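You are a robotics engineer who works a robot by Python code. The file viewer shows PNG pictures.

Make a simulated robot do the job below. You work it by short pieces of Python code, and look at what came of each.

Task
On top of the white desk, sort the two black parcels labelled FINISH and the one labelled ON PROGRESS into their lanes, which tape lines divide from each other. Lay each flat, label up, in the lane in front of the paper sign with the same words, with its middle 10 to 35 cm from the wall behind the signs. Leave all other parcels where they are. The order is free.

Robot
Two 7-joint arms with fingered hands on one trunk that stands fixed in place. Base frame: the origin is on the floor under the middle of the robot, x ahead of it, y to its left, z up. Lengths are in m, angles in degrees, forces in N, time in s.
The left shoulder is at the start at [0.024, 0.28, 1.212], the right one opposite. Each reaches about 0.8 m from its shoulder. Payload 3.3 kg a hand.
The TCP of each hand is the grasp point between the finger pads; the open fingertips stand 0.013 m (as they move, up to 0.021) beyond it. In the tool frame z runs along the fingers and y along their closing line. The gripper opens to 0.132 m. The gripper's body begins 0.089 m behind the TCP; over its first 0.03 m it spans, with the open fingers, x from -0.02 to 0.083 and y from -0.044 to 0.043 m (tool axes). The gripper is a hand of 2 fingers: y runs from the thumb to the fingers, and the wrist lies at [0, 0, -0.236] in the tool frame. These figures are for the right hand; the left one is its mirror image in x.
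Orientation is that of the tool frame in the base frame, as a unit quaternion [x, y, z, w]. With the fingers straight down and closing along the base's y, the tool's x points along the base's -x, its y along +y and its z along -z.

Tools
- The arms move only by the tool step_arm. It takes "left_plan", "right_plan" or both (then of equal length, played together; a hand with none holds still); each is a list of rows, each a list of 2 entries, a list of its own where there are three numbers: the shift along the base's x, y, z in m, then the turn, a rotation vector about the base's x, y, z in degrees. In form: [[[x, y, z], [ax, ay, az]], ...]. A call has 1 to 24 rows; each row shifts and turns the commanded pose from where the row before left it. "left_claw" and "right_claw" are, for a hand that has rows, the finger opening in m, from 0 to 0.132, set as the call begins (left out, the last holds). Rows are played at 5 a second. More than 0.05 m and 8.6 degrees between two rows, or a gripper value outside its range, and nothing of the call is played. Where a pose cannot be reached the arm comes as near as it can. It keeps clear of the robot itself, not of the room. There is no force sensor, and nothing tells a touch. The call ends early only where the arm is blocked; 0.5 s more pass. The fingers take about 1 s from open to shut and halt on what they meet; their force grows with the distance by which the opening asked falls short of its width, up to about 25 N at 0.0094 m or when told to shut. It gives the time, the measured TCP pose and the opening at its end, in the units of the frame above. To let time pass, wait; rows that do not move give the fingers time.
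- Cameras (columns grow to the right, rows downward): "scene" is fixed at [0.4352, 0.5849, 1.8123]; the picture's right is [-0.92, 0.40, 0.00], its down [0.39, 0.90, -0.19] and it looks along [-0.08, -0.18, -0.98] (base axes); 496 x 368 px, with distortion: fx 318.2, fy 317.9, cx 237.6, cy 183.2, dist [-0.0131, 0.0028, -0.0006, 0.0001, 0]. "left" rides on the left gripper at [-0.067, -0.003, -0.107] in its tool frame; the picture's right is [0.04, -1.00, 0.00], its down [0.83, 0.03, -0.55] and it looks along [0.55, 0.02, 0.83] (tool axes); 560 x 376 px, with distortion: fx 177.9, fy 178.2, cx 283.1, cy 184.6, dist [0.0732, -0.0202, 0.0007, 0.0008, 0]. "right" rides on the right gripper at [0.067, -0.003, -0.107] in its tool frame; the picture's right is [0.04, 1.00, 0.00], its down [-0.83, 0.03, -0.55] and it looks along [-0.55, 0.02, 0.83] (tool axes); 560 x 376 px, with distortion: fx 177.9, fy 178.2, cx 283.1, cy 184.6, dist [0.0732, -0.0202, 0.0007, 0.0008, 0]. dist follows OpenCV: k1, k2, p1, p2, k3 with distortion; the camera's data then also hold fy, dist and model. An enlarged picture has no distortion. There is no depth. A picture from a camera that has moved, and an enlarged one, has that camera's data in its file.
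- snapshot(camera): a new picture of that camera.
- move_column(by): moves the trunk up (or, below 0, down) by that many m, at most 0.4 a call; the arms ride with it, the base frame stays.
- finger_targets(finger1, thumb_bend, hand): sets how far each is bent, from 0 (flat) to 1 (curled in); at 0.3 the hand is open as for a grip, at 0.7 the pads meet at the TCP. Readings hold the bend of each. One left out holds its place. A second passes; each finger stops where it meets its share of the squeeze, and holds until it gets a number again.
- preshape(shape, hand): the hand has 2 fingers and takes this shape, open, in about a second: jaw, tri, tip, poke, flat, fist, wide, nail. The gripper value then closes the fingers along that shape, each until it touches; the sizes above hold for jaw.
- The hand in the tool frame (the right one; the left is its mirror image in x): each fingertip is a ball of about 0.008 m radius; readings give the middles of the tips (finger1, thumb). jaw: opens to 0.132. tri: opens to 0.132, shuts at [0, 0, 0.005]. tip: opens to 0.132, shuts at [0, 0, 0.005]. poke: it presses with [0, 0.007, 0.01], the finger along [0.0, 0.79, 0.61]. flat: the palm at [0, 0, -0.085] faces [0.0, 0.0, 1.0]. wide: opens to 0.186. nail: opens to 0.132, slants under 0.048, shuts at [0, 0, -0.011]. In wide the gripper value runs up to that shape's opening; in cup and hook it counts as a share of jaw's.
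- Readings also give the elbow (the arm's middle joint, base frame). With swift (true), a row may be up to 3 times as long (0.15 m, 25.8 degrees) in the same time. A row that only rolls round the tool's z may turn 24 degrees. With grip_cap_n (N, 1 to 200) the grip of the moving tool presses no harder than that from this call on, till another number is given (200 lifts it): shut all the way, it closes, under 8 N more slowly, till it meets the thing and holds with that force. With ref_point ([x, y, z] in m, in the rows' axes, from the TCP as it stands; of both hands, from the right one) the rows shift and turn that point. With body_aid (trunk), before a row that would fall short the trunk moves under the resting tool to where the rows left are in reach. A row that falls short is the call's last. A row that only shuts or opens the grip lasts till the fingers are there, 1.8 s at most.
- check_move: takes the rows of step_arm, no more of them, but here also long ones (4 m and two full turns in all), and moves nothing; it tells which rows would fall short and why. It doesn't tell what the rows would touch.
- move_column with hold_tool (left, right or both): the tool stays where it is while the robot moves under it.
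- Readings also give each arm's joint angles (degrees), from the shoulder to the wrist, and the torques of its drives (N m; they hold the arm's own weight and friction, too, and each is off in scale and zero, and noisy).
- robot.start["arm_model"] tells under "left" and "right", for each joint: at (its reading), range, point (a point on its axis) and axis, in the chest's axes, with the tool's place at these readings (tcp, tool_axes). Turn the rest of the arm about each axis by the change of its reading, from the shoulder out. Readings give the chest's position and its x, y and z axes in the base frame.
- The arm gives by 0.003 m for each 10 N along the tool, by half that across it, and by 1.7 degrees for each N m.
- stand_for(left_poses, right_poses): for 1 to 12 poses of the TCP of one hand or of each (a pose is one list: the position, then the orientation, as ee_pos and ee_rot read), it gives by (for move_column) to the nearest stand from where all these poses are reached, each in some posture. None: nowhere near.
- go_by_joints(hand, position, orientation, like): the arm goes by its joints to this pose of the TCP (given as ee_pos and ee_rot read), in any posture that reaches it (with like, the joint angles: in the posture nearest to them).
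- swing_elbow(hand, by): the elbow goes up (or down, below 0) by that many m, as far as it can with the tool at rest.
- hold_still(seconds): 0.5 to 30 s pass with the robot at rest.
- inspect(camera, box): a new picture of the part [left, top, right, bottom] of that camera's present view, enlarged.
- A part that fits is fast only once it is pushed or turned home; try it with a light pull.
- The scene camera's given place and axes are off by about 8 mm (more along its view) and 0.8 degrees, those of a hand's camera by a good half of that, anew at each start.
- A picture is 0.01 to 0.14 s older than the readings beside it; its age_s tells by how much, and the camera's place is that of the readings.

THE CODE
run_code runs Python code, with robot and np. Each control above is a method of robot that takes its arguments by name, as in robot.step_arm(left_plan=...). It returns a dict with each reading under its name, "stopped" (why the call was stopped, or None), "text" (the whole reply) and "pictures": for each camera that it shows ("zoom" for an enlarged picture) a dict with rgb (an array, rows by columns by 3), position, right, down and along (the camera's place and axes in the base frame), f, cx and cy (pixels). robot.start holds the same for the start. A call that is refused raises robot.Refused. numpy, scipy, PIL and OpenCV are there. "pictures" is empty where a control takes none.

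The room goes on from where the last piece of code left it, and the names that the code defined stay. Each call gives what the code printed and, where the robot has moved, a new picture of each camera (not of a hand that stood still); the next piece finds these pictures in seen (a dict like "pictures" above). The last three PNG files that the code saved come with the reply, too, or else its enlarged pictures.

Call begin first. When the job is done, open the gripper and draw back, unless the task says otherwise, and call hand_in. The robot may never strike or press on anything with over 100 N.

Request:
begin()

```text
The code runs in /workdir/runs/start0.
clock: 0.0
left_ee_pos: [0.3337, 0.4195, 0.9983]
left_ee_rot: [0.0, 1.0, 0.001, -0.001]
left_gripper_width: 0.1319
left_shape: jaw
left_bend: [0.3, 0.3]
left_fingertips: [[-0.0001, 0.0737, 0.005], [-0.0001, -0.0749, 0.0044]]
left_joint angles: [-25.3, 136.2, 15.0, 116.7, -53.2, 26.9, -126.9]
left_joint torques: [8.67, 5.57, 3.86, -2.45, 0.11, -0.05, -0.03]
left_elbow: [0.1435, 0.476, 1.3902]
right_ee_pos: [0.2835, 0.0285, 1.0196]
right_ee_rot: [0.0, 1.0, -0.001, 0.0]
right_gripper_width: 0.1318
right_shape: jaw
right_bend: [0.3, 0.3]
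right_fingertips: [[-0.0005, 0.0743, 0.005], [-0.0006, -0.0737, 0.0051]]
right_joint angles: [116.5, -14.4, -89.3, 90.5, -83.7, 24.3, 106.4]
right_joint torques: [11.17, 1.66, 4.37, -2.52, 0.03, 0.08, 0.07]
right_elbow: [0.2723, -0.1815, 1.332]
trunk travel left (down, up): [-0.493, 0.268]
chest position: [0.0083, 0.0025, 1.2114]
chest axes: [[0.9997, -0.0001, -0.0245], [0.0, 1.0, -0.0022], [0.0245, 0.0022, 0.9997]]
at 0 s; pictures: scene, right, left
```

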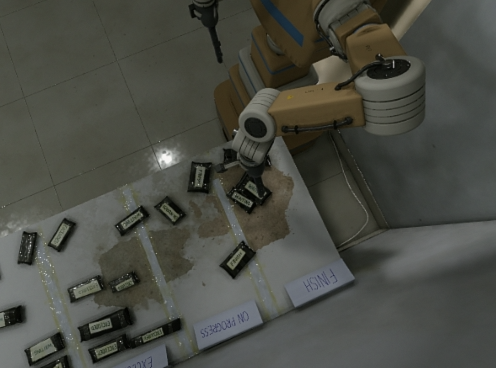

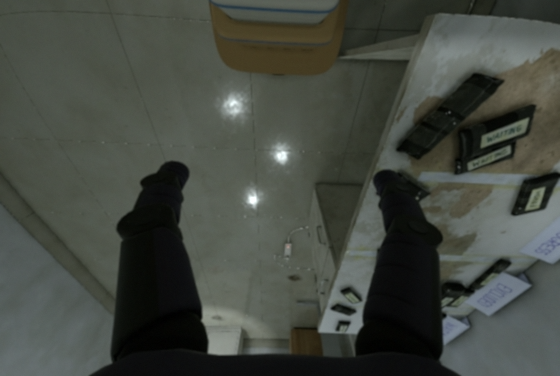

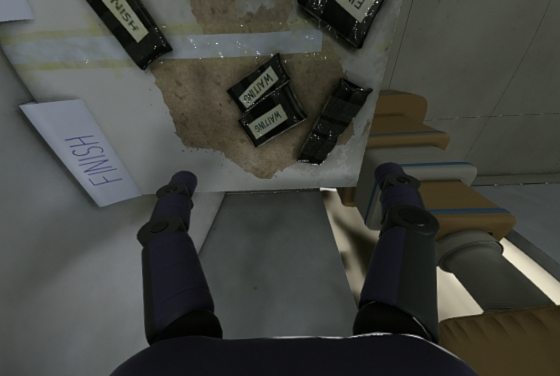

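```python
import numpy as np, cv2
from PIL import Image
print(robot.start.keys())
for k,v in robot.start['pictures'].items():
    print(k,{a:b for a,b in v.items() if a!='rgb'})
print(robot.start['arm_model'])
r=robot.inspect(camera='scene',box=[160,130,360,330])
print(r['text'])
r2=robot.inspect(camera='scene',box=[0,170,200,368])
```

```text
dict_keys(['stopped', 'text', 'clock', 'left_ee_pos', 'left_ee_rot', 'left_gripper_width', 'left_shape', 'left_bend', 'left_fingertips', 'left_joint angles', 'left_joint torques', 'left_elbow', 'right_ee_pos', 'right_ee_rot', 'right_gripper_width', 'right_shape', 'right_bend', 'right_fingertips', 'right_joint angles', 'right_joint torques', 'right_elbow', 'trunk travel left (down, up)', 'chest position', 'chest axes', 'pictures', 'arm_model'])
scene {'position': array([0.4352, 0.5849, 1.8123]), 'right': array([-0.9164,  0.4002,  0.    ]), 'down': array([ 0.3928,  0.8996, -0.191 ]), 'along': array([-0.0764, -0.1751, -0.9816]), 'f': 318.2, 'cx': 237.6, 'cy': 183.2, 'fy': 317.9, 'dist': array([-0.0131,  0.0028, -0.0006,  0.0001,  0.    ]), 'model': 'radial', 'age_s': 0.037}
right {'position': array([0.218 , 0.0264, 1.1264]), 'right': array([-0.0422,  0.9991, -0.0016]), 'down': array([0.8332, 0.0362, 0.5519]), 'along': array([ 0.5514,  0.022 , -0.8339]), 'f': 177.9, 'cx': 283.1, 'cy': 184.6, 'fy': 178.2, 'dist': array([ 0.0732, -0.0202,  0.0007,  0.0008,  0.    ]), 'model': 'radial', 'age_s': 0.029}
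left {'position': array([0.3998, 0.4153, 1.1039]), 'right': array([-4.060e-02, -9.991e-01,  5.000e-04]), 'down': array([-0.8317,  0.034 ,  0.5541]), 'along': array([-0.5536,  0.0221, -0.8324]), 'f': 177.9, 'cx': 283.1, 'cy': 184.6, 'fy': 178.2, 'dist': array([ 0.0732, -0.0202,  0.0007,  0.0008,  0.    ]), 'model': 'radial', 'age_s': 0.033}
{'left': {'at': [-25.35, 136.23, 14.96, 116.71, -53.17, 26.86, -126.85], 'range': [[-66.0, 170.0], [-23.0, 147.0], [-147.0, 147.0], [2.0, 144.0], [-84.0, 84.0], [-115.0, 115.0], [-172.0, 172.0]], 'point': [[0.0161, 0.2115, 0.0014], [0.0161, 0.2776, 0.0015], [0.0429, 0.3379, 0.0587], [0.1324, 0.4733, 0.1852], [0.293, 0.3941, 0.0961], [0.3203, 0.4135, 0.0338], [0.3218, 0.4137, -0.0212]], 'axis': [[0.0001, -1.0, -0.0022], [0.9051, 0.001, -0.4252], [-0.307, -0.6903, -0.6551], [-0.0505, 0.6992, -0.7131], [-0.7015, -0.5331, -0.473], [-0.5993, 0.8004, -0.0133], [-0.0271, -0.0037, 0.9996]], 'slides': [False, False, False, False, False, False, False], 'tcp': [0.3267, 0.4144, -0.2025], 'tool_axes': [[-0.9996, 0.0004, -0.0271], [0.0003, 1.0, 0.0037], [0.0271, 0.0037, -0.9996]]}, 'right': {'at': [116.53, -14.36, -89.31, 90.51, -83.73, 24.27, 106.38], 'range': [[-66.0, 170.0], [-23.0, 147.0], [-147.0, 147.0], [2.0, 144.0], [-84.0, 84.0], [-115.0, 115.0], [-172.0, 172.0]], 'point': [[0.0161, -0.2168, 0.0004], [0.0161, -0.2829, 0.0003], [0.0917, -0.2613, 0.0384], [0.2617, -0.1835, 0.1244], [0.2397, 0.0152, 0.1164], [0.2693, 0.0236, 0.0527], [0.2707, 0.0238, -0.0023]], 'axis': [[0.0001, -1.0, -0.0022], [0.4495, 0.002, -0.8933], [0.8654, 0.2471, 0.4359], [-0.4468, -0.0136, 0.8946], [0.8633, 0.2557, 0.4351], [-0.282, 0.9594, -0.0043], [0.0266, 0.0034, -0.9996]], 'slides': [False, False, False, False, False, False, False], 'tcp': [0.2756, 0.0244, -0.1835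], 'tool_axes': [[-0.9996, 0.0, -0.0266], [-0.0001, 1.0, 0.0034], [0.0266, 0.0034, -0.9996]]}}
1.83 times; it has an f, cx and cy of its own
at 0 s; pictures: 002_zoom.png, 003_zoom.png
```

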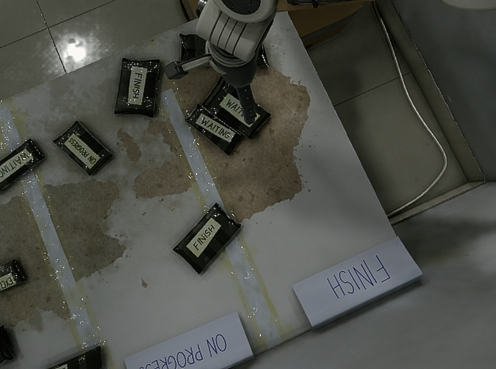

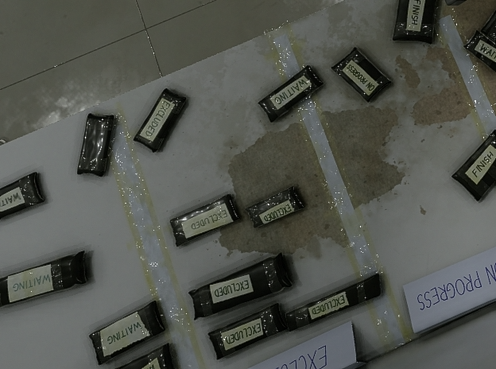

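```python
def save(p,name,scale=2,gain=1.0):
    im=p['rgb'].astype(np.float32)*gain
    im=np.clip(im,0,255).astype(np.uint8)
    im=cv2.resize(im,None,fx=scale,fy=scale,interpolation=cv2.INTER_CUBIC)
    Image.fromarray(im).save(name)
z1=robot.inspect(camera='scene',box=[140,150,230,230])['pictures']['zoom']
z2=robot.inspect(camera='scene',box=[200,215,290,295])['pictures']['zoom']
z3=robot.inspect(camera='scene',box=[205,135,305,225])['pictures']['zoom']
save(z1,'a.png',2,1.6);save(z2,'b.png',2,1.6);save(z3,'c.png',2,1.6)
for z in (z1,z2,z3): print({a:b for a,b in z.items() if a!='rgb'}, z['rgb'].shape)
```

```text
{'position': array([0.4352, 0.5849, 1.8123]), 'right': array([-0.9164,  0.4002,  0.    ]), 'down': array([ 0.3928,  0.8996, -0.191 ]), 'along': array([-0.0764, -0.1751, -0.9816]), 'f': 1464.9, 'cx': 490.5, 'cy': 152.8, 'age_s': 0.037} (369, 496, 3)
{'position': array([0.4352, 0.5849, 1.8123]), 'right': array([-0.9164,  0.4002,  0.    ]), 'down': array([ 0.3928,  0.8996, -0.191 ]), 'along': array([-0.0764, -0.1751, -0.9816]), 'f': 1461.8, 'cx': 214.0, 'cy': -146.4, 'age_s': 0.037} (369, 496, 3)
{'position': array([0.4352, 0.5849, 1.8123]), 'right': array([-0.9164,  0.4002,  0.    ]), 'down': array([ 0.3928,  0.8996, -0.191 ]), 'along': array([-0.0764, -0.1751, -0.9816]), 'f': 1301.4, 'cx': 176.7, 'cy': 197.3, 'age_s': 0.037} (369, 496, 3)
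at 0 s; pictures: a.png, b.png, c.png
```

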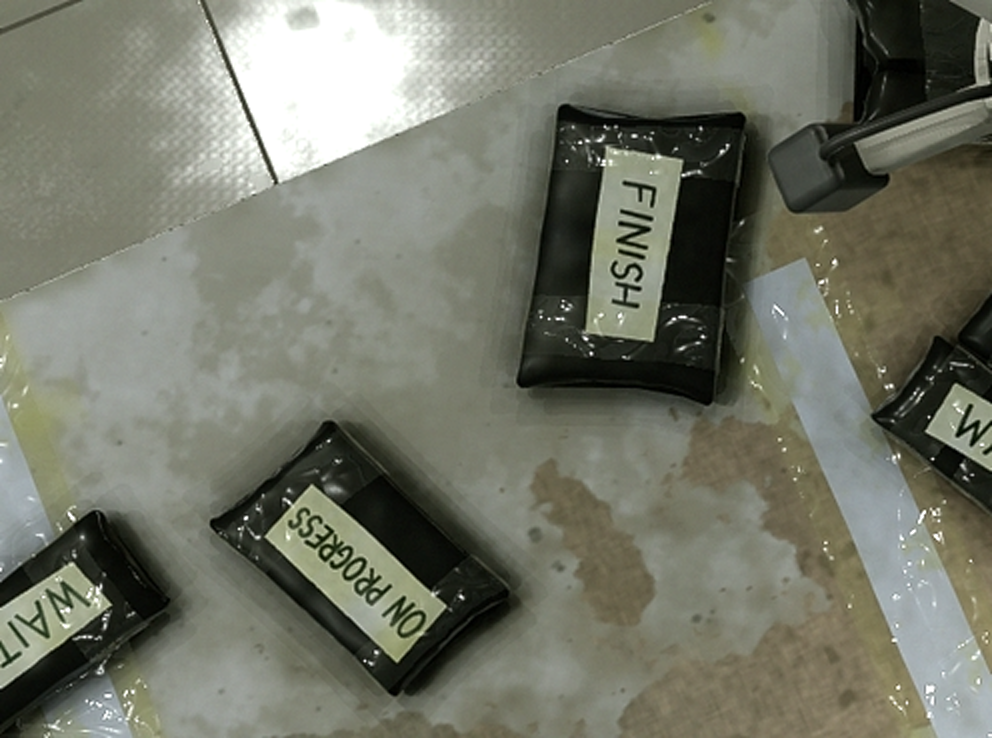

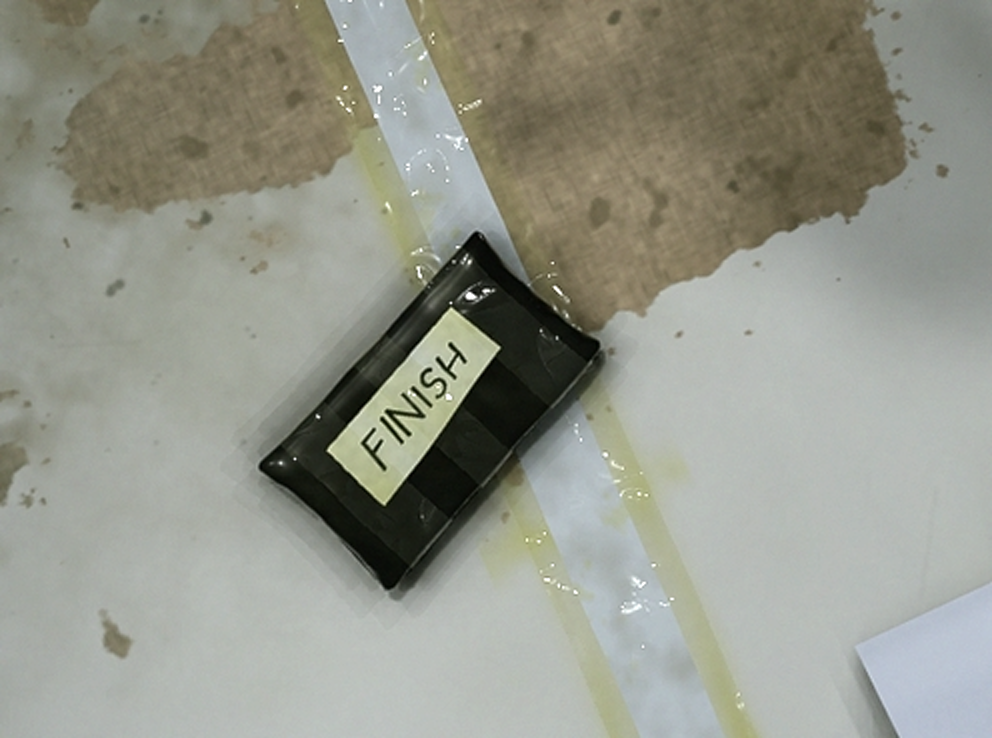

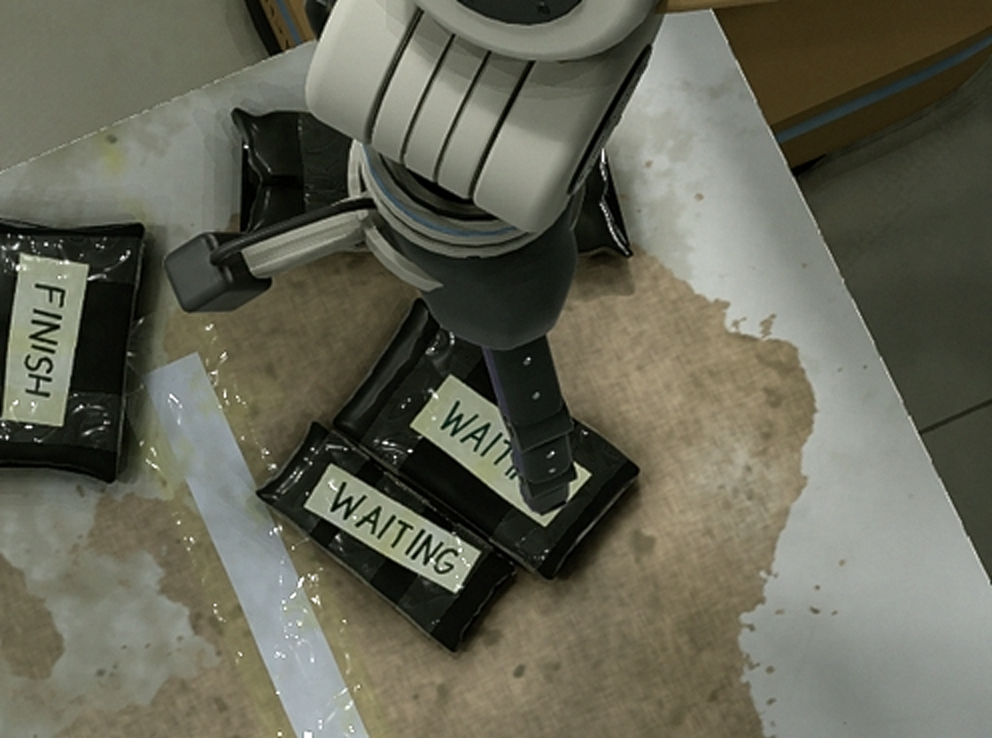

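```python
def ray(p,u,v):
    f=p['f']; fy=p.get('fy',f)
    if p.get('dist') is not None:
        K=np.array([[f,0,p['cx']],[0,fy,p['cy']],[0,0,1.]])
        x,y=cv2.undistortPointsIter(np.array([[[u,v]]],float),K,np.array(p['dist'],float),None,None,(cv2.TERM_CRITERIA_COUNT|cv2.TERM_CRITERIA_EPS,100,1e-9))[0,0]
    else:
        x=(u-p['cx'])/f; y=(v-p['cy'])/fy
    d=np.array(p['along'])+x*np.array(p['right'])+y*np.array(p['down'])
    return np.array(p['position'],float), d/np.linalg.norm(d)
def onz(p,u,v,z):
    o,d=ray(p,u,v); return o+d*(z-o[2])/d[2]
def proj(p,P):
    P=np.atleast_2d(P)-np.array(p['position'])
    X=P@np.array(p['right']);Y=P@np.array(p['down']);Z=P@np.array(p['along'])
    x=X/Z;y=Y/Z
    if p.get('dist') is not None:
        k1,k2,p1,p2,k3=p['dist']; r2=x*x+y*y
        s=1+k1*r2+k2*r2**2+k3*r2**3
        x,y=x*s+2*p1*x*y+p2*(r2+2*x*x), y*s+p1*(r2+2*y*y)+2*p2*x*y
    return np.stack([p['f']*x+p['cx'],p.get('fy',p['f'])*y+p['cy']],1)
def tri(obs):
    A=np.zeros((3,3));b=np.zeros(3);R=[]
    for p,u,v in obs:
        o,d=ray(p,u,v);M=np.eye(3)-np.outer(d,d);A+=M;b+=M@o;R.append((o,M))
    X=np.linalg.solve(A,b)
    return X,[round(float(np.linalg.norm(M@(X-o))),4) for o,M in R]
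S0=robot.start['pictures']
save(S0['left'],'a.png',2,1.4);save(S0['right'],'b.png',2,1.4);save(S0['scene'],'c.png',2,1.5)
```

```text
at 0 s; pictures: a.png, b.png, c.png
```

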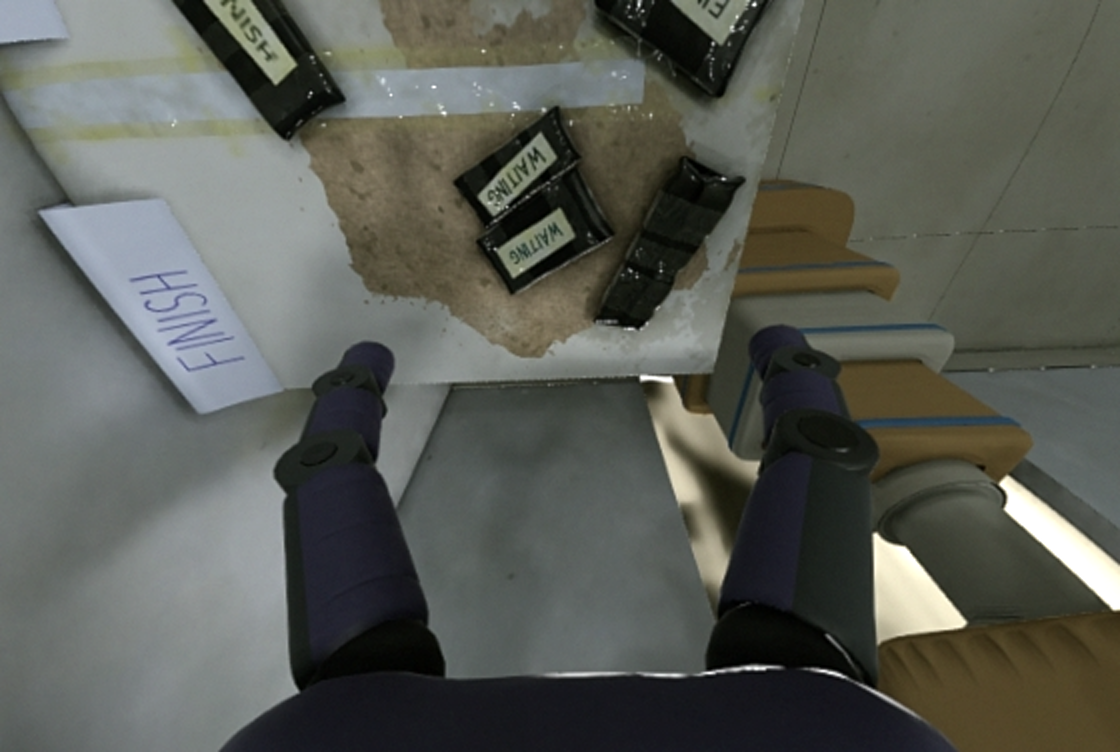

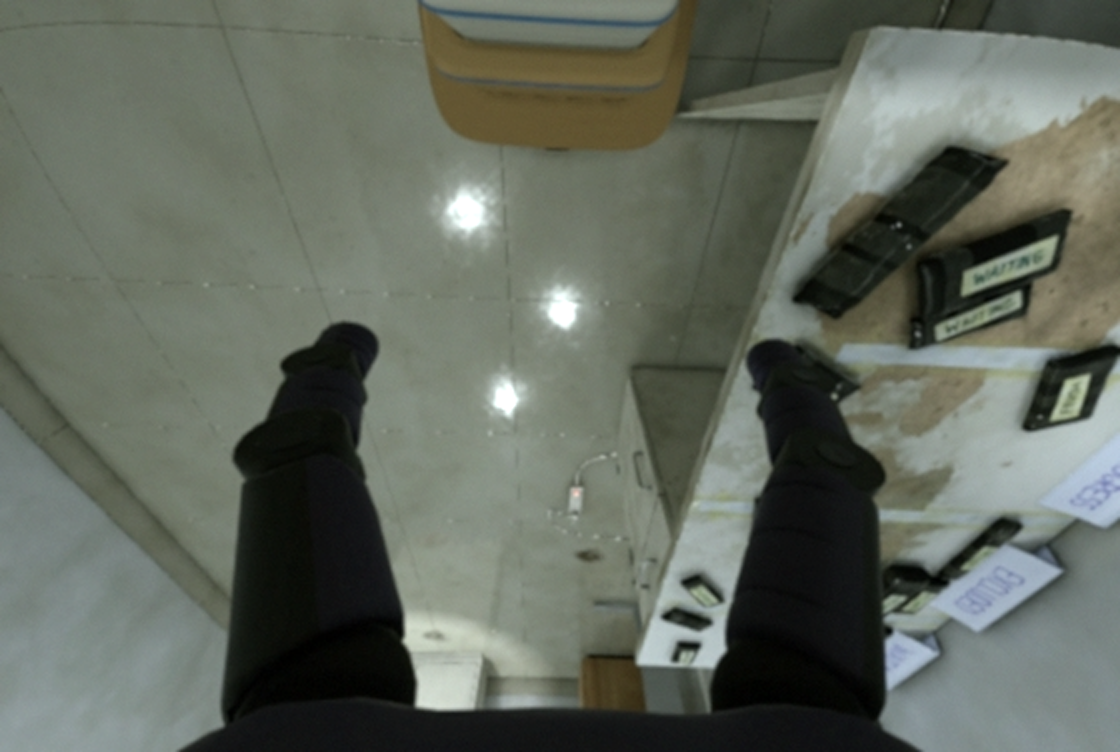

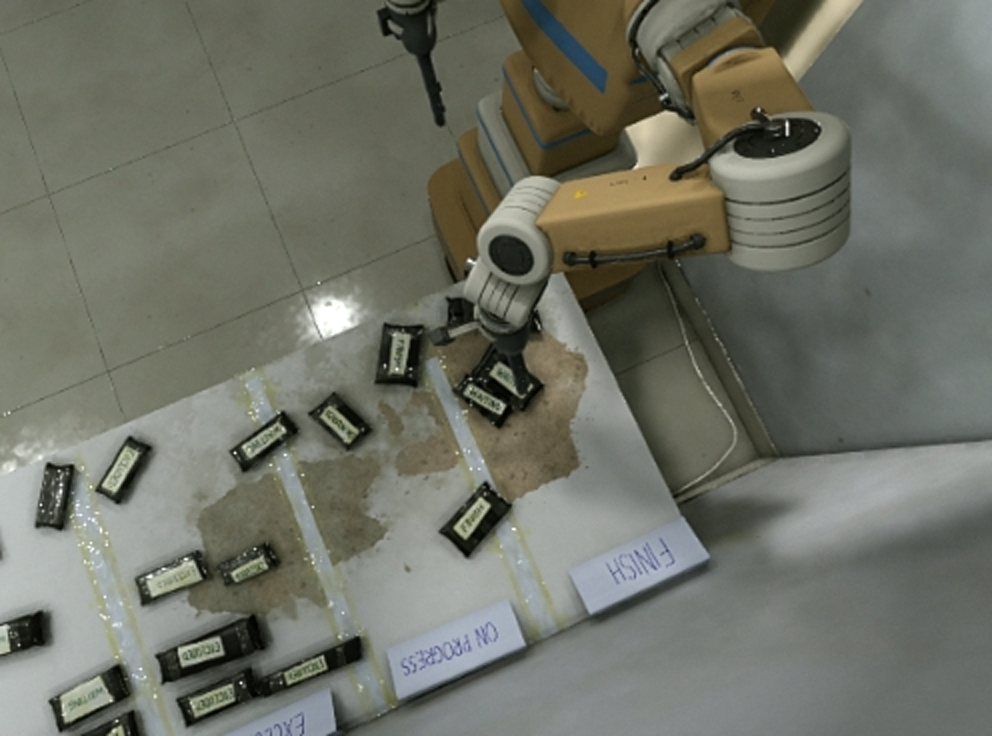

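```python
def h(p,u,v,s=2): return (p,(u+.5)/s-.5,(v+.5)/s-.5)
L=S0['left'];R=S0['right'];SC=S0['scene']
print('tape end a',tri([h(z1,806,259),h(L,644,103)]), tri([h(L,644,103),h(R,843,344)]))
print('tape end b',tri([h(z1,744,283),h(L,644,61)]))
print('desk corner',tri([h(z3,712,10),h(L,712,374)]),tri([h(R,876,27),h(L,712,374)]),tri([h(R,876,27),h(z3,712,10)]))
print('sign FINISH corners')
print(tri([h(SC,569,570),h(L,162,198)]))
print(tri([h(SC,683,519),h(L,284,390)]))
print(tri([h(SC,590,616),h(L,39,211)]))
print(tri([h(SC,709,560),h(L,200,414)]))
print('parcel B corners')
print(tri([h(z2,478,232),h(L,345,98)]))
print(tri([h(z2,601,345),h(L,287,139)]))
print('parcel A corners')
print(tri([h(z1,745,113),h(L,720,96)]))
print('waiting')
print(tri([h(z3,258,493),h(L,557,106)]))
print(tri([h(z3,456,651),h(L,455,182)]))
print(tri([h(z3,639,470),h(L,513,293)]))
```

```text
tape end a (array([0.40796663, 0.36875715, 0.82677773]), [0.0013, 0.0013]) (array([0.41285632, 0.35433023, 0.75400445]), [0.0019, 0.0019])
tape end b (array([0.42956589, 0.36610097, 0.81028671]), [0.0007, 0.0007])
desk corner (array([0.16055548, 0.28663334, 0.77428495]), [0.0242, 0.0242]) (array([0.15159086, 0.25262464, 0.75081064]), [0.0002, 0.0002]) (array([0.13566454, 0.28793103, 0.6948565 ]), [0.0057, 0.0057])
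sign FINISH corners
(array([0.35360721, 0.75844298, 0.75915051]), [0.0045, 0.0045])
(array([0.14684966, 0.76321308, 0.75021756]), [0.0027, 0.0027])
(array([0.35396817, 0.82696895, 0.79165841]), [0.0029, 0.0029])
(array([0.14757219, 0.82778795, 0.78909848]), [0.0014, 0.0014])
parcel B corners
(array([0.4168814 , 0.57706476, 0.76778165]), [0.0038, 0.0038])
(array([0.3932715 , 0.6301921 , 0.76799536]), [0.0038, 0.0038])
parcel A corners
(array([0.40806321, 0.30617351, 0.78789186]), [0.0042, 0.0042])
waiting
(array([0.40877347, 0.42246184, 0.78839841]), [0.0026, 0.0026])
(array([0.36150112, 0.51064708, 0.76104573]), [0.0038, 0.0038])
(array([0.26053268, 0.47408939, 0.75302269]), [0.0036, 0.0036])
at 0 s; pictures: none, as the robot has not moved
```

```python
def ortho(p,z,x0=0.08,x1=0.88,y0=0.2,y1=0.9,res=0.0008,gain=1.5,grid=0.05):
    # picture: x to the right, y up
    xs=np.arange(x0,x1,res);ys=np.arange(y1,y0,-res)
    X,Y=np.meshgrid(xs,ys)
    P=np.stack([X.ravel(),Y.ravel(),np.full(X.size,z)],1)
    uv=proj(p,P).astype(np.float32)
    D=(P-np.array(p['position'])); Z=D@np.array(p['along'])
    rr=np.hypot(D@np.array(p['right']),D@np.array(p['down']))/np.maximum(Z,1e-6)
    uv[(Z<=0.01)|(rr>1.9)]=-10
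    im=cv2.remap(p['rgb'],uv[:,0].reshape(X.shape),uv[:,1].reshape(X.shape),cv2.INTER_CUBIC)
    im=np.clip(im.astype(np.float32)*gain,0,255).astype(np.uint8)
    if grid:
        ov=im.copy()
        for x in np.arange(np.ceil(x0/grid)*grid,x1,grid):
            c=int(round((x-x0)/res));cv2.line(ov,(c,0),(c,im.shape[0]),(255,255,0),1);cv2.putText(im,'%.2f'%x,(c+2,12),0,0.4,(255,60,60),1);cv2.putText(ov,'%.2f'%x,(c+2,12),0,0.4,(255,60,60),1)
        for y in np.arange(np.ceil(y0/grid)*grid,y1,grid):
            r=int(round((y1-y)/res));cv2.line(ov,(0,r),(im.shape[1],r),(255,255,0),1);cv2.putText(im,'%.2f'%y,(2,r-2),0,0.4,(255,60,60),1);cv2.putText(ov,'%.2f'%y,(2,r-2),0,0.4,(255,60,60),1)
        im=cv2.addWeighted(im,0.7,ov,0.3,0)
    return im
zz=robot.inspect(camera='scene',box=[100,125,380,368])['pictures']['zoom']
Z0=zz
Image.fromarray(ortho(zz,0.752)).save('a.png')
Image.fromarray(ortho(L,0.752)).save('b.png')
Image.fromarray(ortho(R,0.752)).save('c.png')
```

```text
at 0 s; pictures: a.png, b.png, c.png
```

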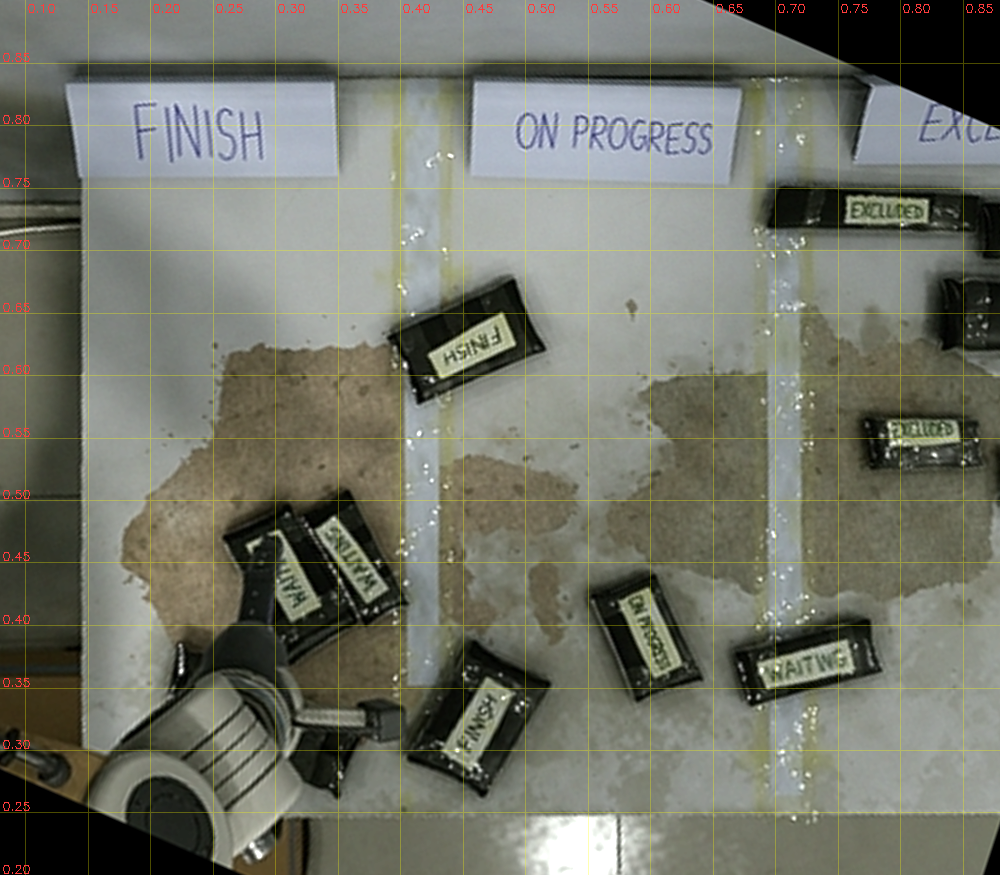

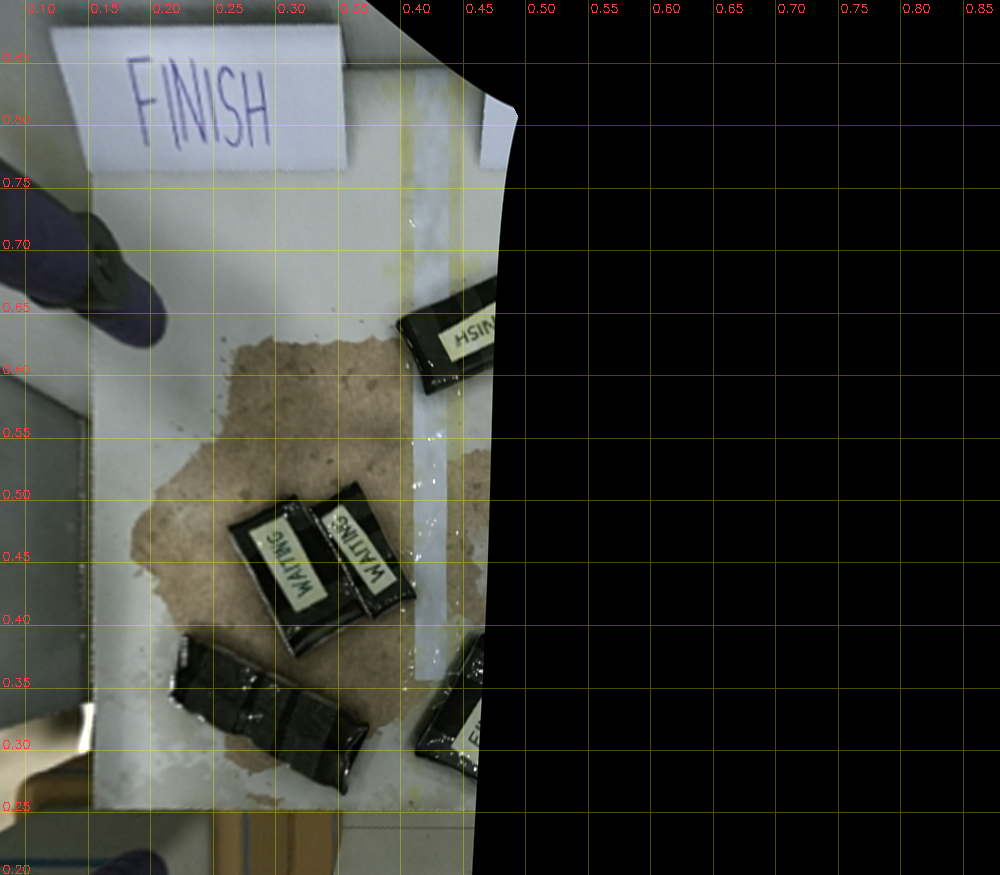

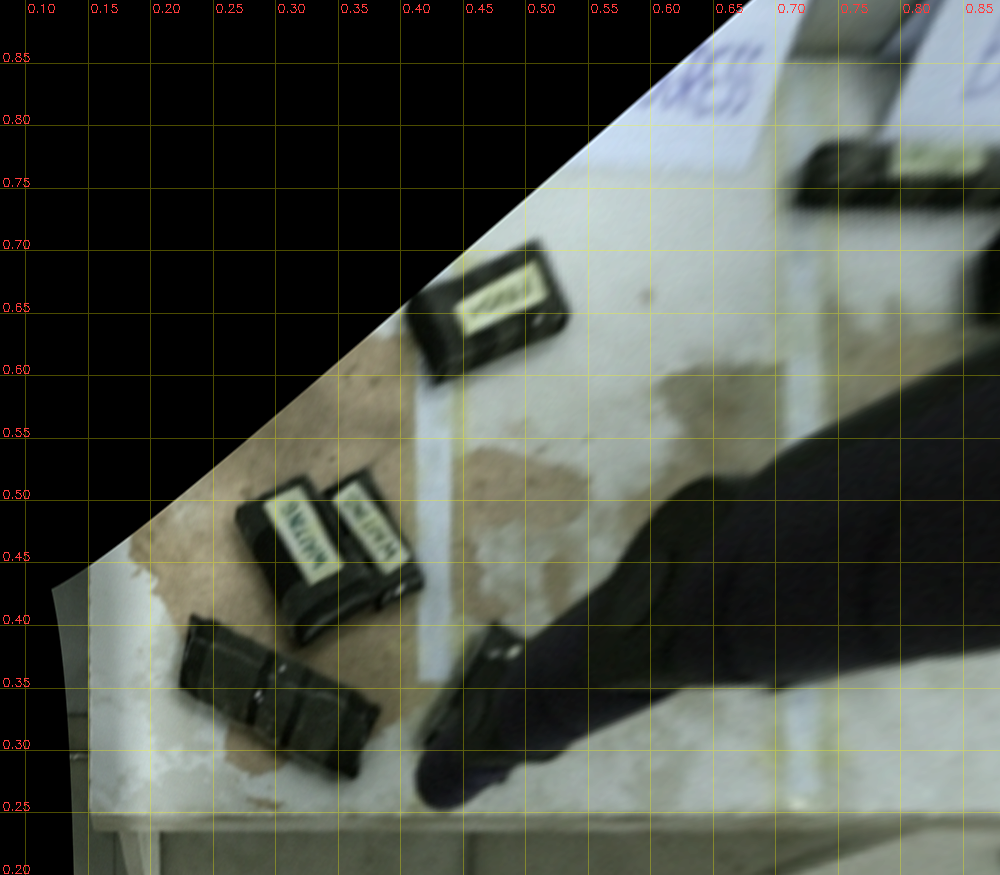

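```python
from scipy.spatial.transform import Rotation as Rot
print('floor corner of walls',onz(*h(SC,778,458),0.0))
def Q(yaw): return (Rot.from_euler('z',yaw,degrees=True)*Rot.from_quat([0,1,0,0]))
state=dict(robot.start)
def rows_to(p0,r0,p1,r1,step=0.035,astep=7.0):
    d=np.array(p1,float)-np.array(p0,float); rv=(r1*r0.inv()).as_rotvec(degrees=True)
    n=max(1,int(np.ceil(np.linalg.norm(d)/step)),int(np.ceil(np.linalg.norm(rv)/astep)))
    return [[(d/n).tolist(),(rv/n).tolist()] for _ in range(n)]
def show(r):
    R_=Rot.from_quat(r['left_ee_rot']); 
    e=(R_*Q(0).inv()).as_euler('zyx',degrees=True)
    print('t',r['clock'],'pos',r['left_ee_pos'],'yaw/tilt',e.round(1),'w',r['left_gripper_width'],'stopped',r['stopped'])
    print('   joints',r['left_joint angles'],'elbow',r['left_elbow'],'tq',r['left_joint torques'],'tips',r['left_fingertips'])
def goto(p,yaw,step=0.035,astep=7.0,claw=None,**kw):
    global state
    rows=rows_to(state['left_ee_pos'],Rot.from_quat(state['left_ee_rot']),p,Q(yaw) if np.isscalar(yaw) else yaw,step,astep)
    while rows:
        a=dict(left_plan=rows[:24],**kw)
        if claw is not None: a['left_claw']=claw
        r=robot.step_arm(**a); rows=rows[24:]
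        state=r
        if r['stopped']: print(r['text']); break
    show(r); return r
poses=[[0.458,0.633,0.775]+Q(24).as_quat().tolist(),[0.468,0.33,0.775]+Q(61).as_quat().tolist(),[0.603,0.395,0.775]+Q(115).as_quat().tolist(),
 [0.22,0.635,0.775]+Q(90).as_quat().tolist(),[0.34,0.635,0.775]+Q(90).as_quat().tolist(),[0.57,0.62,0.775]+Q(90).as_quat().tolist()]
print(robot.stand_for(left_poses=poses)['text'])
r=goto([0.46,0.50,0.97],24)
print(r['text'])
V1=r['pictures']['left']
```

```text
floor corner of walls [-0.38473902  0.84537609  0.        ]
by: None
t 2.2 pos [0.4586, 0.4976, 0.9695] yaw/tilt [23.9 -0.4 -0.3] w 0.1319 stopped None
   joints [-53.6, 145.6, 17.2, 67.6, -50.1, 44.2, -125.3] elbow [0.2376, 0.4358, 1.33] tq [12.76, 3.63, 2.52, -3.75, 0.06, 0.01, -0.04] tips [[-0.0001, 0.0737, 0.005], [-0.0001, -0.0749, 0.0044]]
clock: 2.2
left_ee_pos: [0.4586, 0.4976, 0.9695]
left_ee_rot: [-0.207, 0.978, -0.003, 0.003]
left_gripper_width: 0.1319
left_shape: jaw
left_bend: [0.3, 0.3]
left_fingertips: [[-0.0001, 0.0737, 0.005], [-0.0001, -0.0749, 0.0044]]
left_joint angles: [-53.6, 145.6, 17.2, 67.6, -50.1, 44.2, -125.3]
left_joint torques: [12.76, 3.63, 2.52, -3.75, 0.06, 0.01, -0.04]
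left_elbow: [0.2376, 0.4358, 1.33]
right_ee_pos: [0.2837, 0.0284, 1.0195]
right_ee_rot: [0.0, 1.0, -0.001, 0.0]
right_gripper_width: 0.1318
right_shape: jaw
right_bend: [0.3, 0.3]
right_fingertips: [[-0.0005, 0.0743, 0.005], [-0.0006, -0.0737, 0.0051]]
right_joint angles: [116.5, -14.4, -89.3, 90.6, -83.7, 24.2, 106.5]
right_joint torques: [11.03, 1.41, 4.5, -2.25, 0.02, 0.09, 0.01]
right_elbow: [0.2747, -0.1814, 1.3305]
left joints allow a turn about the tool's z of: [50.0, -320.0]
trunk travel left (down, up): [-0.493, 0.268]
chest position: [0.0078, 0.003, 1.2121]
chest axes: [[0.9997, -0.0001, -0.0249], [0.0001, 1.0, -0.0023], [0.0249, 0.0023, 0.9997]]
Traceback (most recent call last):
  File "code6", line 30, in <module>
    V1=r['pictures']['left']
       ~~~~~~~~~~~~~^^^^^^^^
KeyError: 'left'
at 2 s; pictures: scene, left
```

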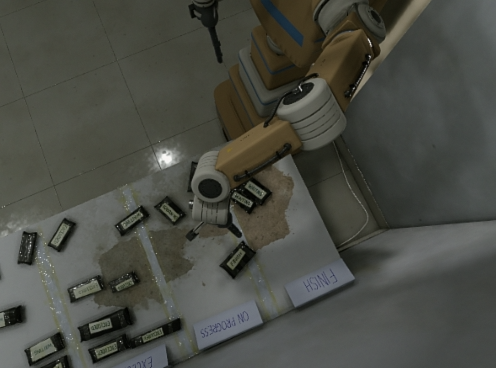

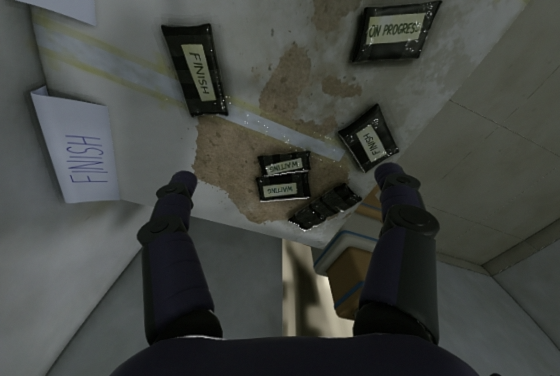

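```python
V1=seen['left']
for p in poses:
    print(np.round(p,3), robot.stand_for(left_poses=[p])['text'])
def chk(p,yaw,frm=None):
    rows=rows_to(state['left_ee_pos'],Rot.from_quat(state['left_ee_rot']),p,Q(yaw) if np.isscalar(yaw) else yaw,0.1,25)
    return robot.check_move(left_plan=rows)['text']
for p,y in [([0.458,0.633,0.775],24),([0.468,0.33,0.775],61),([0.603,0.395,0.775],115),([0.22,0.635,0.775],90),([0.34,0.635,0.775],90),([0.57,0.62,0.775],90)]:
    print(p,y,chk(p,y))
Image.fromarray(ortho(V1,0.752)).save('a.png')
```

```text
[ 0.458  0.633  0.775 -0.208  0.978  0.     0.   ] by: None
[ 0.468  0.33   0.775 -0.508  0.862  0.     0.   ] by: -0.1
[ 0.603  0.395  0.775 -0.843  0.537  0.     0.   ] by: None
[ 0.22   0.635  0.775 -0.707  0.707  0.     0.   ] by: 0.0
[ 0.34   0.635  0.775 -0.707  0.707  0.     0.   ] by: -0.2
[ 0.57   0.62   0.775 -0.707  0.707  0.     0.   ] by: None
[0.458, 0.633, 0.775] 24 left hand would fall short: row 2, 3 (row 2: joint 1, 2 at its end (1 is at the shoulder); short by 0.064 m and 0.0 degrees; the last pose is in reach with the trunk moved by -0.1 m; with body_aid the robot looks for a place from which the rows are in reach)
left fingertips at the last pose, as now bent (base frame): [[0.428, 0.701, 0.771], [0.488, 0.565, 0.77]]
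[0.468, 0.33, 0.775] 61 left hand would fall short: row 2, 3 (row 2: joint 1, 2 at its end (1 is at the shoulder); short by 0.055 m and 8.0 degrees; another posture of the arm reaches the last pose; with body_aid the robot looks for a place from which the rows are in reach)
left fingertips at the last pose, as now bent (base frame): [[0.403, 0.366, 0.771], [0.533, 0.294, 0.77]]
[0.603, 0.395, 0.775] 115 left hand would fall short: row 1, 2, 3, 4 (row 1: joint 1, 2 at its end (1 is at the shoulder); short by 0.024 m and 8.0 degrees; the last pose is in reach with the trunk moved by -0.3 m; with body_aid the robot looks for a place from which the rows are in reach)
left fingertips at the last pose, as now bent (base frame): [[0.536, 0.364, 0.771], [0.671, 0.428, 0.771]]
[0.22, 0.635, 0.775] 90 every row is in reach
left fingertips at the last pose, as now bent (base frame): [[0.146, 0.636, 0.771], [0.295, 0.636, 0.77]]
[0.34, 0.635, 0.775] 90 left hand would fall short: row 3 (row 3: joint 1 at its end (1 is at the shoulder); short by 0.072 m and 18.0 degrees; another posture of the arm reaches the last pose; with body_aid the robot looks for a place from which the rows are in reach)
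left fingertips at the last pose, as now bent (base frame): [[0.266, 0.635, 0.771], [0.415, 0.636, 0.77]]
[0.57, 0.62, 0.775] 90 left hand would fall short: row 1, 2, 3 (row 1: joint 1, 2 at its end (1 is at the shoulder); short by 0.043 m and 11.0 degrees; no clear posture reaches the last pose from here; with body_aid the robot looks for a place from which the rows are in reach)
left fingertips at the last pose, as now bent (base frame): [[0.496, 0.62, 0.771], [0.645, 0.621, 0.77]]
at 2 s; pictures: scene, a.png
```

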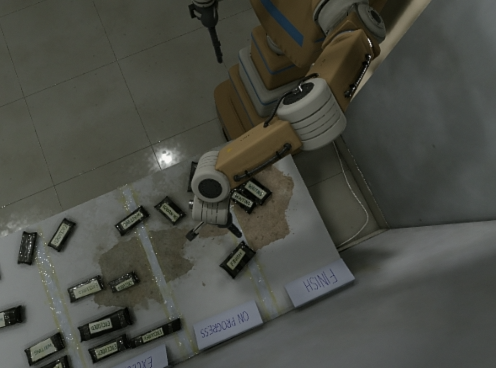

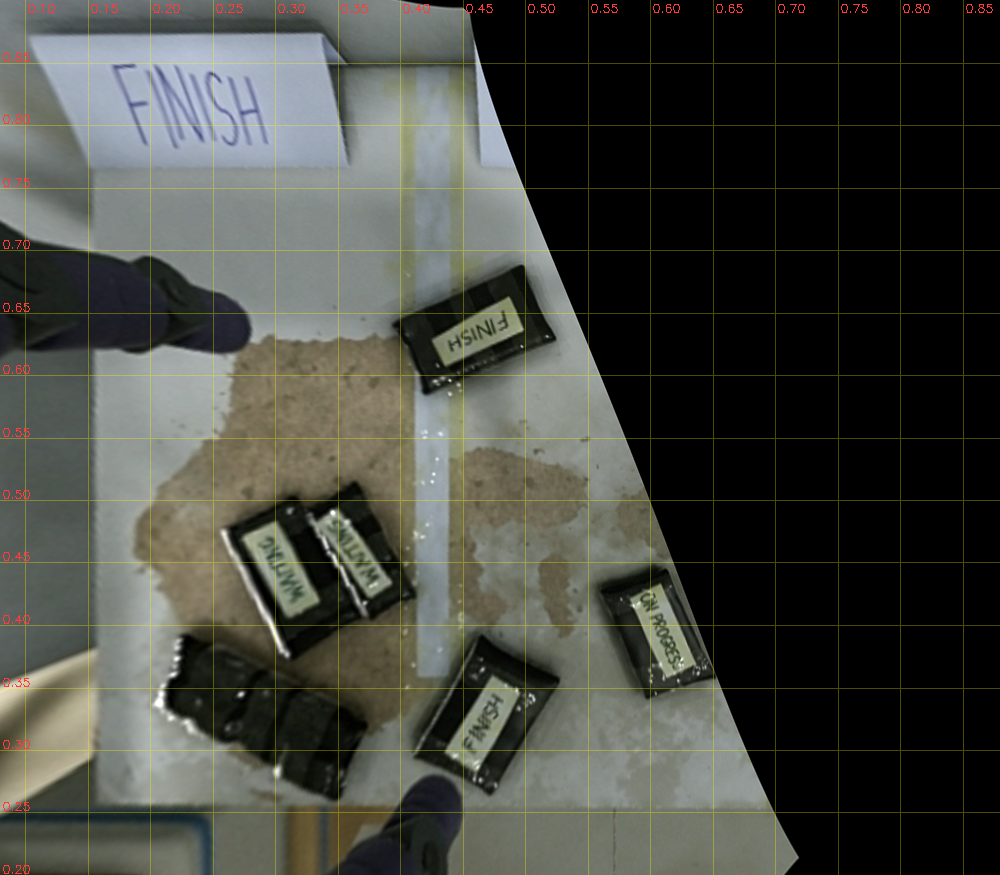

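```python
from scipy.optimize import least_squares
AM=robot.start['arm_model']['left']
q0=np.array(AM['at']);PT=np.array(AM['point']);AX=np.array(AM['axis']);AX/=np.linalg.norm(AX,axis=1)[:,None];RG=np.array(AM['range'])
TCP0=np.array(AM['tcp']);TA0=Rot.from_matrix(np.array(AM['tool_axes']).T).as_matrix()
def rod(a,t):
    K=np.array([[0,-a[2],a[1]],[a[2],0,-a[0]],[-a[1],a[0],0]]);return np.eye(3)+np.sin(t)*K+(1-np.cos(t))*K@K
def fk(q,chest=None):
    Rm=np.eye(3);t=np.zeros(3);pts=[]
    for i in range(7):
        pts.append(Rm@PT[i]+t)
        Ri=rod(AX[i],np.radians(q[i]-q0[i]));ti=PT[i]-Ri@PT[i]
        t=Rm@ti+t;Rm=Rm@Ri
    p=Rm@TCP0+t;A=Rm@TA0
    cp,ca=chest if chest is not None else (np.array(state['chest position']),np.array(state['chest axes']).T)
    return ca@p+cp,ca@A,np.array(pts)@ca.T+cp
p,A,pts=fk(state['left_joint angles']);print(p,state['left_ee_pos']);print(A.round(3));print(pts.round(3),state['left_elbow'])
def ik(p,Rt,qi,chest=None,margin=3,w=1e-4):
    Rt=Rt.as_matrix()
    def f(q):
        pp,A,_=fk(q,chest)
        return np.r_[pp-p,0.2*Rot.from_matrix(A@Rt.T).as_rotvec(),w*np.radians(q-qi)]
    lo=RG[:,0]+margin;hi=RG[:,1]-margin
    s=least_squares(f,np.clip(qi,lo+1e-3,hi-1e-3),bounds=(lo,hi),x_scale=57,max_nfev=60)
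    return s.x,np.linalg.norm(s.fun[:6])
rng=np.random.default_rng(0)
def allik(p,Rt,chest=None,n=12):
    out=[]
    for i in range(n):
        q,e=ik(np.array(p),Rt,rng.uniform(RG[:,0]+5,RG[:,1]-5),chest)
        out.append((e,q))
    out.sort(key=lambda a:a[0]);return out
for p,y in [([0.468,0.33,0.775],61),([0.22,0.635,0.775],90)]:
    print(p,y)
    for e,q in allik(p,Q(y))[:8]: print('  ',round(e,4),q.round(0),fk(q)[2][3].round(3))
```

```text
[0.45446407 0.49576078 0.97491903] [0.4586, 0.4976, 0.9695]
[[-0.915 -0.403  0.009]
 [-0.403  0.915 -0.   ]
 [-0.008 -0.004 -1.   ]]
[[0.024 0.215 1.213]
 [0.024 0.281 1.213]
 [0.083 0.33  1.254]
 [0.24  0.438 1.332]
 [0.427 0.454 1.262]
 [0.452 0.496 1.211]
 [0.453 0.496 1.156]] [0.2376, 0.4358, 1.33]
[0.468, 0.33, 0.775] 61
   0.0 [  34.    3.   12.   69.  -19. -103.  158.] [0.204 0.299 0.983]
   0.0 [ 94.  -8. 144.  66.  40.  23.  -6.] [0.316 0.257 1.206]
   0.0 [  47.    9.   16.   45.  -81.  -95. -146.] [0.247 0.335 1.031]
   0.0 [ 74.  27. -88.  49. -76.  -7. -98.] [0.285 0.388 1.134]
   0.0 [ 73. -15.  84.  47.  79. -14.  31.] [0.299 0.234 1.125]
   0.0 [  82.   27. -109.   55.  -66.    6.  -88.] [0.291 0.387 1.159]
   0.0 [  73.   27.  -83.   48.  -77.  -11. -100.] [0.283 0.387 1.129]
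   0.0142 [  75.    9.  -80.    5.  -78.   -8. -125.] [0.305 0.3   1.135]
[0.22, 0.635, 0.775] 90
   0.0 [   9.   30.   36.   77.   60. -112.   80.] [0.08  0.44  0.974]
   0.0 [104.  44. 140.  82.  32.  15. -41.] [0.221 0.496 1.233]
   0.0 [   9.   26.   44.   81.   40. -110.   93.] [0.079 0.424 0.964]
   0.0 [   8.   84.  -32.   76.  -64.    0. -102.] [0.053 0.569 1.17 ]
   0.0 [-61. 122. -23.  85.  -0.  19. -61.] [0.163 0.534 1.256]
   0.0 [-55. 101.   5.  81. -40.  13. -86.] [0.089 0.566 1.223]
   0.0 [ 78.  30. 113.  73.  71.  -6. -15.] [0.254 0.45  1.149]
   0.0 [   9.   26.   44.   81.   40. -109.   94.] [0.079 0.424 0.964]
at 2 s; pictures: none, as the robot has not moved
```

```python
for tp,ty in [([0.40,0.42,1.0],45),([0.34,0.40,1.0],45),([0.40,0.45,0.97],24)]:
    print(tp,ty)
    for e,q in allik(tp,Q(ty),n=14)[:10]: print('  ',round(e,4),q.round(0),fk(q)[2][3].round(3))
qa=np.array(state['left_joint angles'])
qb,e=ik(np.array([0.40,0.45,0.97]),Q(24),np.array([100,30,-110,75,-66,20,-110.]))
print(qb.round(1),e)
for s in np.linspace(0,1,11):
    p,A,pts=fk(qa+(qb-qa)*s);print(round(s,1),p.round(3),'elbow',pts[3].round(3),'wrist',pts[5].round(3),'z',A[:,2].round(2))
```

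```text
[0.4, 0.42, 1.0] 45
   0.0 [135.  -2. 140.  99.  37.  38. -49.] [0.248 0.288 1.401]
   0.0 [115. -12. 106.  91.  79.  23. -33.] [0.292 0.244 1.325]
   0.0 [ 127.   49. -128.   91.  -80.   23.  -98.] [0.204 0.484 1.321]
   0.0 [-39. 143.  21.  97. -52.  34. -88.] [0.198 0.447 1.379]
   0.0843 [-63. 144. -11.  39.  81.  87.  -1.] [0.245 0.456 1.288]
   0.0843 [-63. 144. -11.  39.  81.  87.  -1.] [0.245 0.456 1.288]
   0.0939 [  85.   14.  -19.    5.   78. -112.   44.] [0.31  0.341 1.208]
   0.0956 [  86.   27.   21.    5.  -62. -112.  169.] [0.281 0.42  1.214]
   0.1253 [  21.    7.   19.  120.   -0. -112.  115.] [0.144 0.325 0.95 ]
   0.1253 [  21.    7.   19.  120.   -0. -112.  115.] [0.144 0.325 0.95 ]
[0.34, 0.4, 1.0] 45
   0.0 [ 134.   56. -128.  113.  -81.   20.  -85.] [0.167 0.511 1.322]
   0.0 [ 134.   56. -128.  113.  -81.   20.  -85.] [0.167 0.511 1.322]
   0.0 [ 134.   56. -128.  113.  -81.   20.  -85.] [0.167 0.511 1.322]
   0.0 [-27. 143.  11. 116. -44.  29. -77.] [0.159 0.449 1.41 ]
   0.0 [127. -18. 115. 115.  64.  25. -50.] [0.263 0.215 1.368]
   0.0 [120. -20. 106. 114.  73.  23. -48.] [0.275 0.207 1.343]
   0.0 [-35. 130.  33. 114. -67.  24. -82.] [0.161 0.492 1.361]
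   0.0 [-28. 140.  17. 116. -50.  28. -78.] [0.159 0.463 1.398]
   0.1301 [  92.   43. -144.   26.   81.  112.    8.] [0.249 0.466 1.194]
   0.1301 [  92.   43. -144.   26.   81.  112.    8.] [0.249 0.466 1.194]
[0.4, 0.45, 0.97] 24
   0.0 [109.  -8. 102.  87.  81.  18. -55.] [0.305 0.27  1.294]
   0.0 [ -41.  144.   11.   95.  -42.   34. -110.] [0.204 0.447 1.372]
   0.0 [111.  -7. 106.  88.  78.  20. -56.] [0.302 0.271 1.303]
   0.0728 [  82.   17.  -18.    5.   81. -112.   17.] [0.305 0.359 1.195]
   0.0728 [  82.   17.  -18.    5.   81. -112.   17.] [0.305 0.359 1.195]
   0.0728 [  81.   31.   26.    5.  -81. -112.  163.] [0.269 0.439 1.195]
   0.0756 [  84.   38. -144.    5.   81.  112.  -20.] [0.259 0.446 1.158]
   0.1056 [  23.    9.   22.  112.   -0. -112.   90.] [0.154 0.339 0.957]
   0.1056 [  23.    9.   22.  112.   -0. -112.   90.] [0.154 0.339 0.957]
   0.1056 [  23.    9.   22.  112.   -0. -112.   90.] [0.154 0.339 0.957]
[ 120.6   52.7 -124.2   86.7  -81.    17.8 -125.8] 4.5031251403905694e-08
0.0 [0.454 0.496 0.975] elbow [0.24  0.438 1.332] wrist [0.452 0.496 1.211] z [ 0.01 -0.   -1.  ]
0.1 [0.402 0.61  1.035] elbow [0.175 0.481 1.363] wrist [0.378 0.59  1.27 ] z [ 0.1   0.09 -0.99]
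0.2 [0.325 0.678 1.046] elbow [0.109 0.516 1.364] wrist [0.291 0.658 1.279] z [ 0.15  0.09 -0.99]
0.3 [0.261 0.697 1.009] elbow [0.055 0.544 1.336] wrist [0.221 0.696 1.242] z [ 0.17  0.01 -0.99]
0.4 [0.231 0.672 0.949] elbow [0.026 0.562 1.291] wrist [0.187 0.703 1.18 ] z [ 0.18 -0.13 -0.97]
0.5 [0.237 0.615 0.894] elbow [0.026 0.572 1.242] wrist [0.195 0.682 1.117] z [ 0.18 -0.29 -0.94]
0.6 [0.267 0.545 0.861] elbow [0.052 0.572 1.203] wrist [0.235 0.641 1.075] z [ 0.13 -0.41 -0.9 ]
0.7 [0.304 0.481 0.855] elbow [0.095 0.563 1.187] wrist [0.291 0.589 1.065] z [ 0.06 -0.46 -0.89]
0.8 [0.34  0.439 0.873] elbow [0.143 0.547 1.198] wrist [0.344 0.534 1.089] z [-0.02 -0.4  -0.91]
0.9 [0.372 0.428 0.91 ] elbow [0.183 0.525 1.236] wrist [0.382 0.486 1.139] z [-0.04 -0.24 -0.97]
1.0 [0.4  0.45 0.97] elbow [0.202 0.498 1.295] wrist [0.4   0.45  1.206] z [ 0. -0. -1.]
at 2 s; pictures: none, as the robot has not moved
```

```python
tp=[0.42,0.44,0.98]
qb,e=ik(np.array(tp),Q(40),np.array([122,45,-128,85,-76,20,-110.]),margin=6);print(qb.round(1),e)
try:
    r=robot.go_by_joints(hand='left',position=tp,orientation=Q(40).as_quat().tolist(),like=qb.tolist())
    state=r;show(r);print(r['text'])
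except robot.Refused as ex: print('refused',ex)
```

```text
[ 122.4   46.7 -129.    81.7  -77.9   22.7 -109.8] 9.001344005274694e-09
t 7.1 pos [0.4194, 0.4399, 0.9803] yaw/tilt [40.1 -0.1 -0.3] w 0.1319 stopped None
   joints [121.3, 48.7, -124.4, 83.0, -81.3, 20.5, -109.8] elbow [0.2135, 0.4829, 1.301] tq [11.92, -4.94, 4.93, -1.44, 0.01, -0.12, 0.0] tips [[-0.0001, 0.0737, 0.005], [-0.0001, -0.0749, 0.0044]]
clock: 7.1
left_ee_pos: [0.4194, 0.4399, 0.9803]
left_ee_rot: [-0.343, 0.939, -0.003, 0.0]
left_gripper_width: 0.1319
left_shape: jaw
left_bend: [0.3, 0.3]
left_fingertips: [[-0.0001, 0.0737, 0.005], [-0.0001, -0.0749, 0.0044]]
left_joint angles: [121.3, 48.7, -124.4, 83.0, -81.3, 20.5, -109.8]
left_joint torques: [11.92, -4.94, 4.93, -1.44, 0.01, -0.12, 0.0]
left_elbow: [0.2135, 0.4829, 1.301]
right_ee_pos: [0.2837, 0.0285, 1.0194]
right_ee_rot: [0.0, 1.0, -0.001, 0.0]
right_gripper_width: 0.1318
right_shape: jaw
right_bend: [0.3, 0.3]
right_fingertips: [[-0.0005, 0.0743, 0.005], [-0.0006, -0.0737, 0.0051]]
right_joint angles: [116.5, -14.4, -89.3, 90.5, -83.8, 24.3, 106.4]
right_joint torques: [11.16, 1.89, 4.22, -2.17, -0.04, 0.07, 0.04]
right_elbow: [0.2747, -0.1814, 1.3305]
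trunk travel left (down, up): [-0.493, 0.268]
chest position: [0.0077, 0.0031, 1.2116]
chest axes: [[0.9997, -0.0001, -0.0249], [0.0, 1.0, -0.0023], [0.0249, 0.0023, 0.9997]]
at 7 s; pictures: scene, left
```

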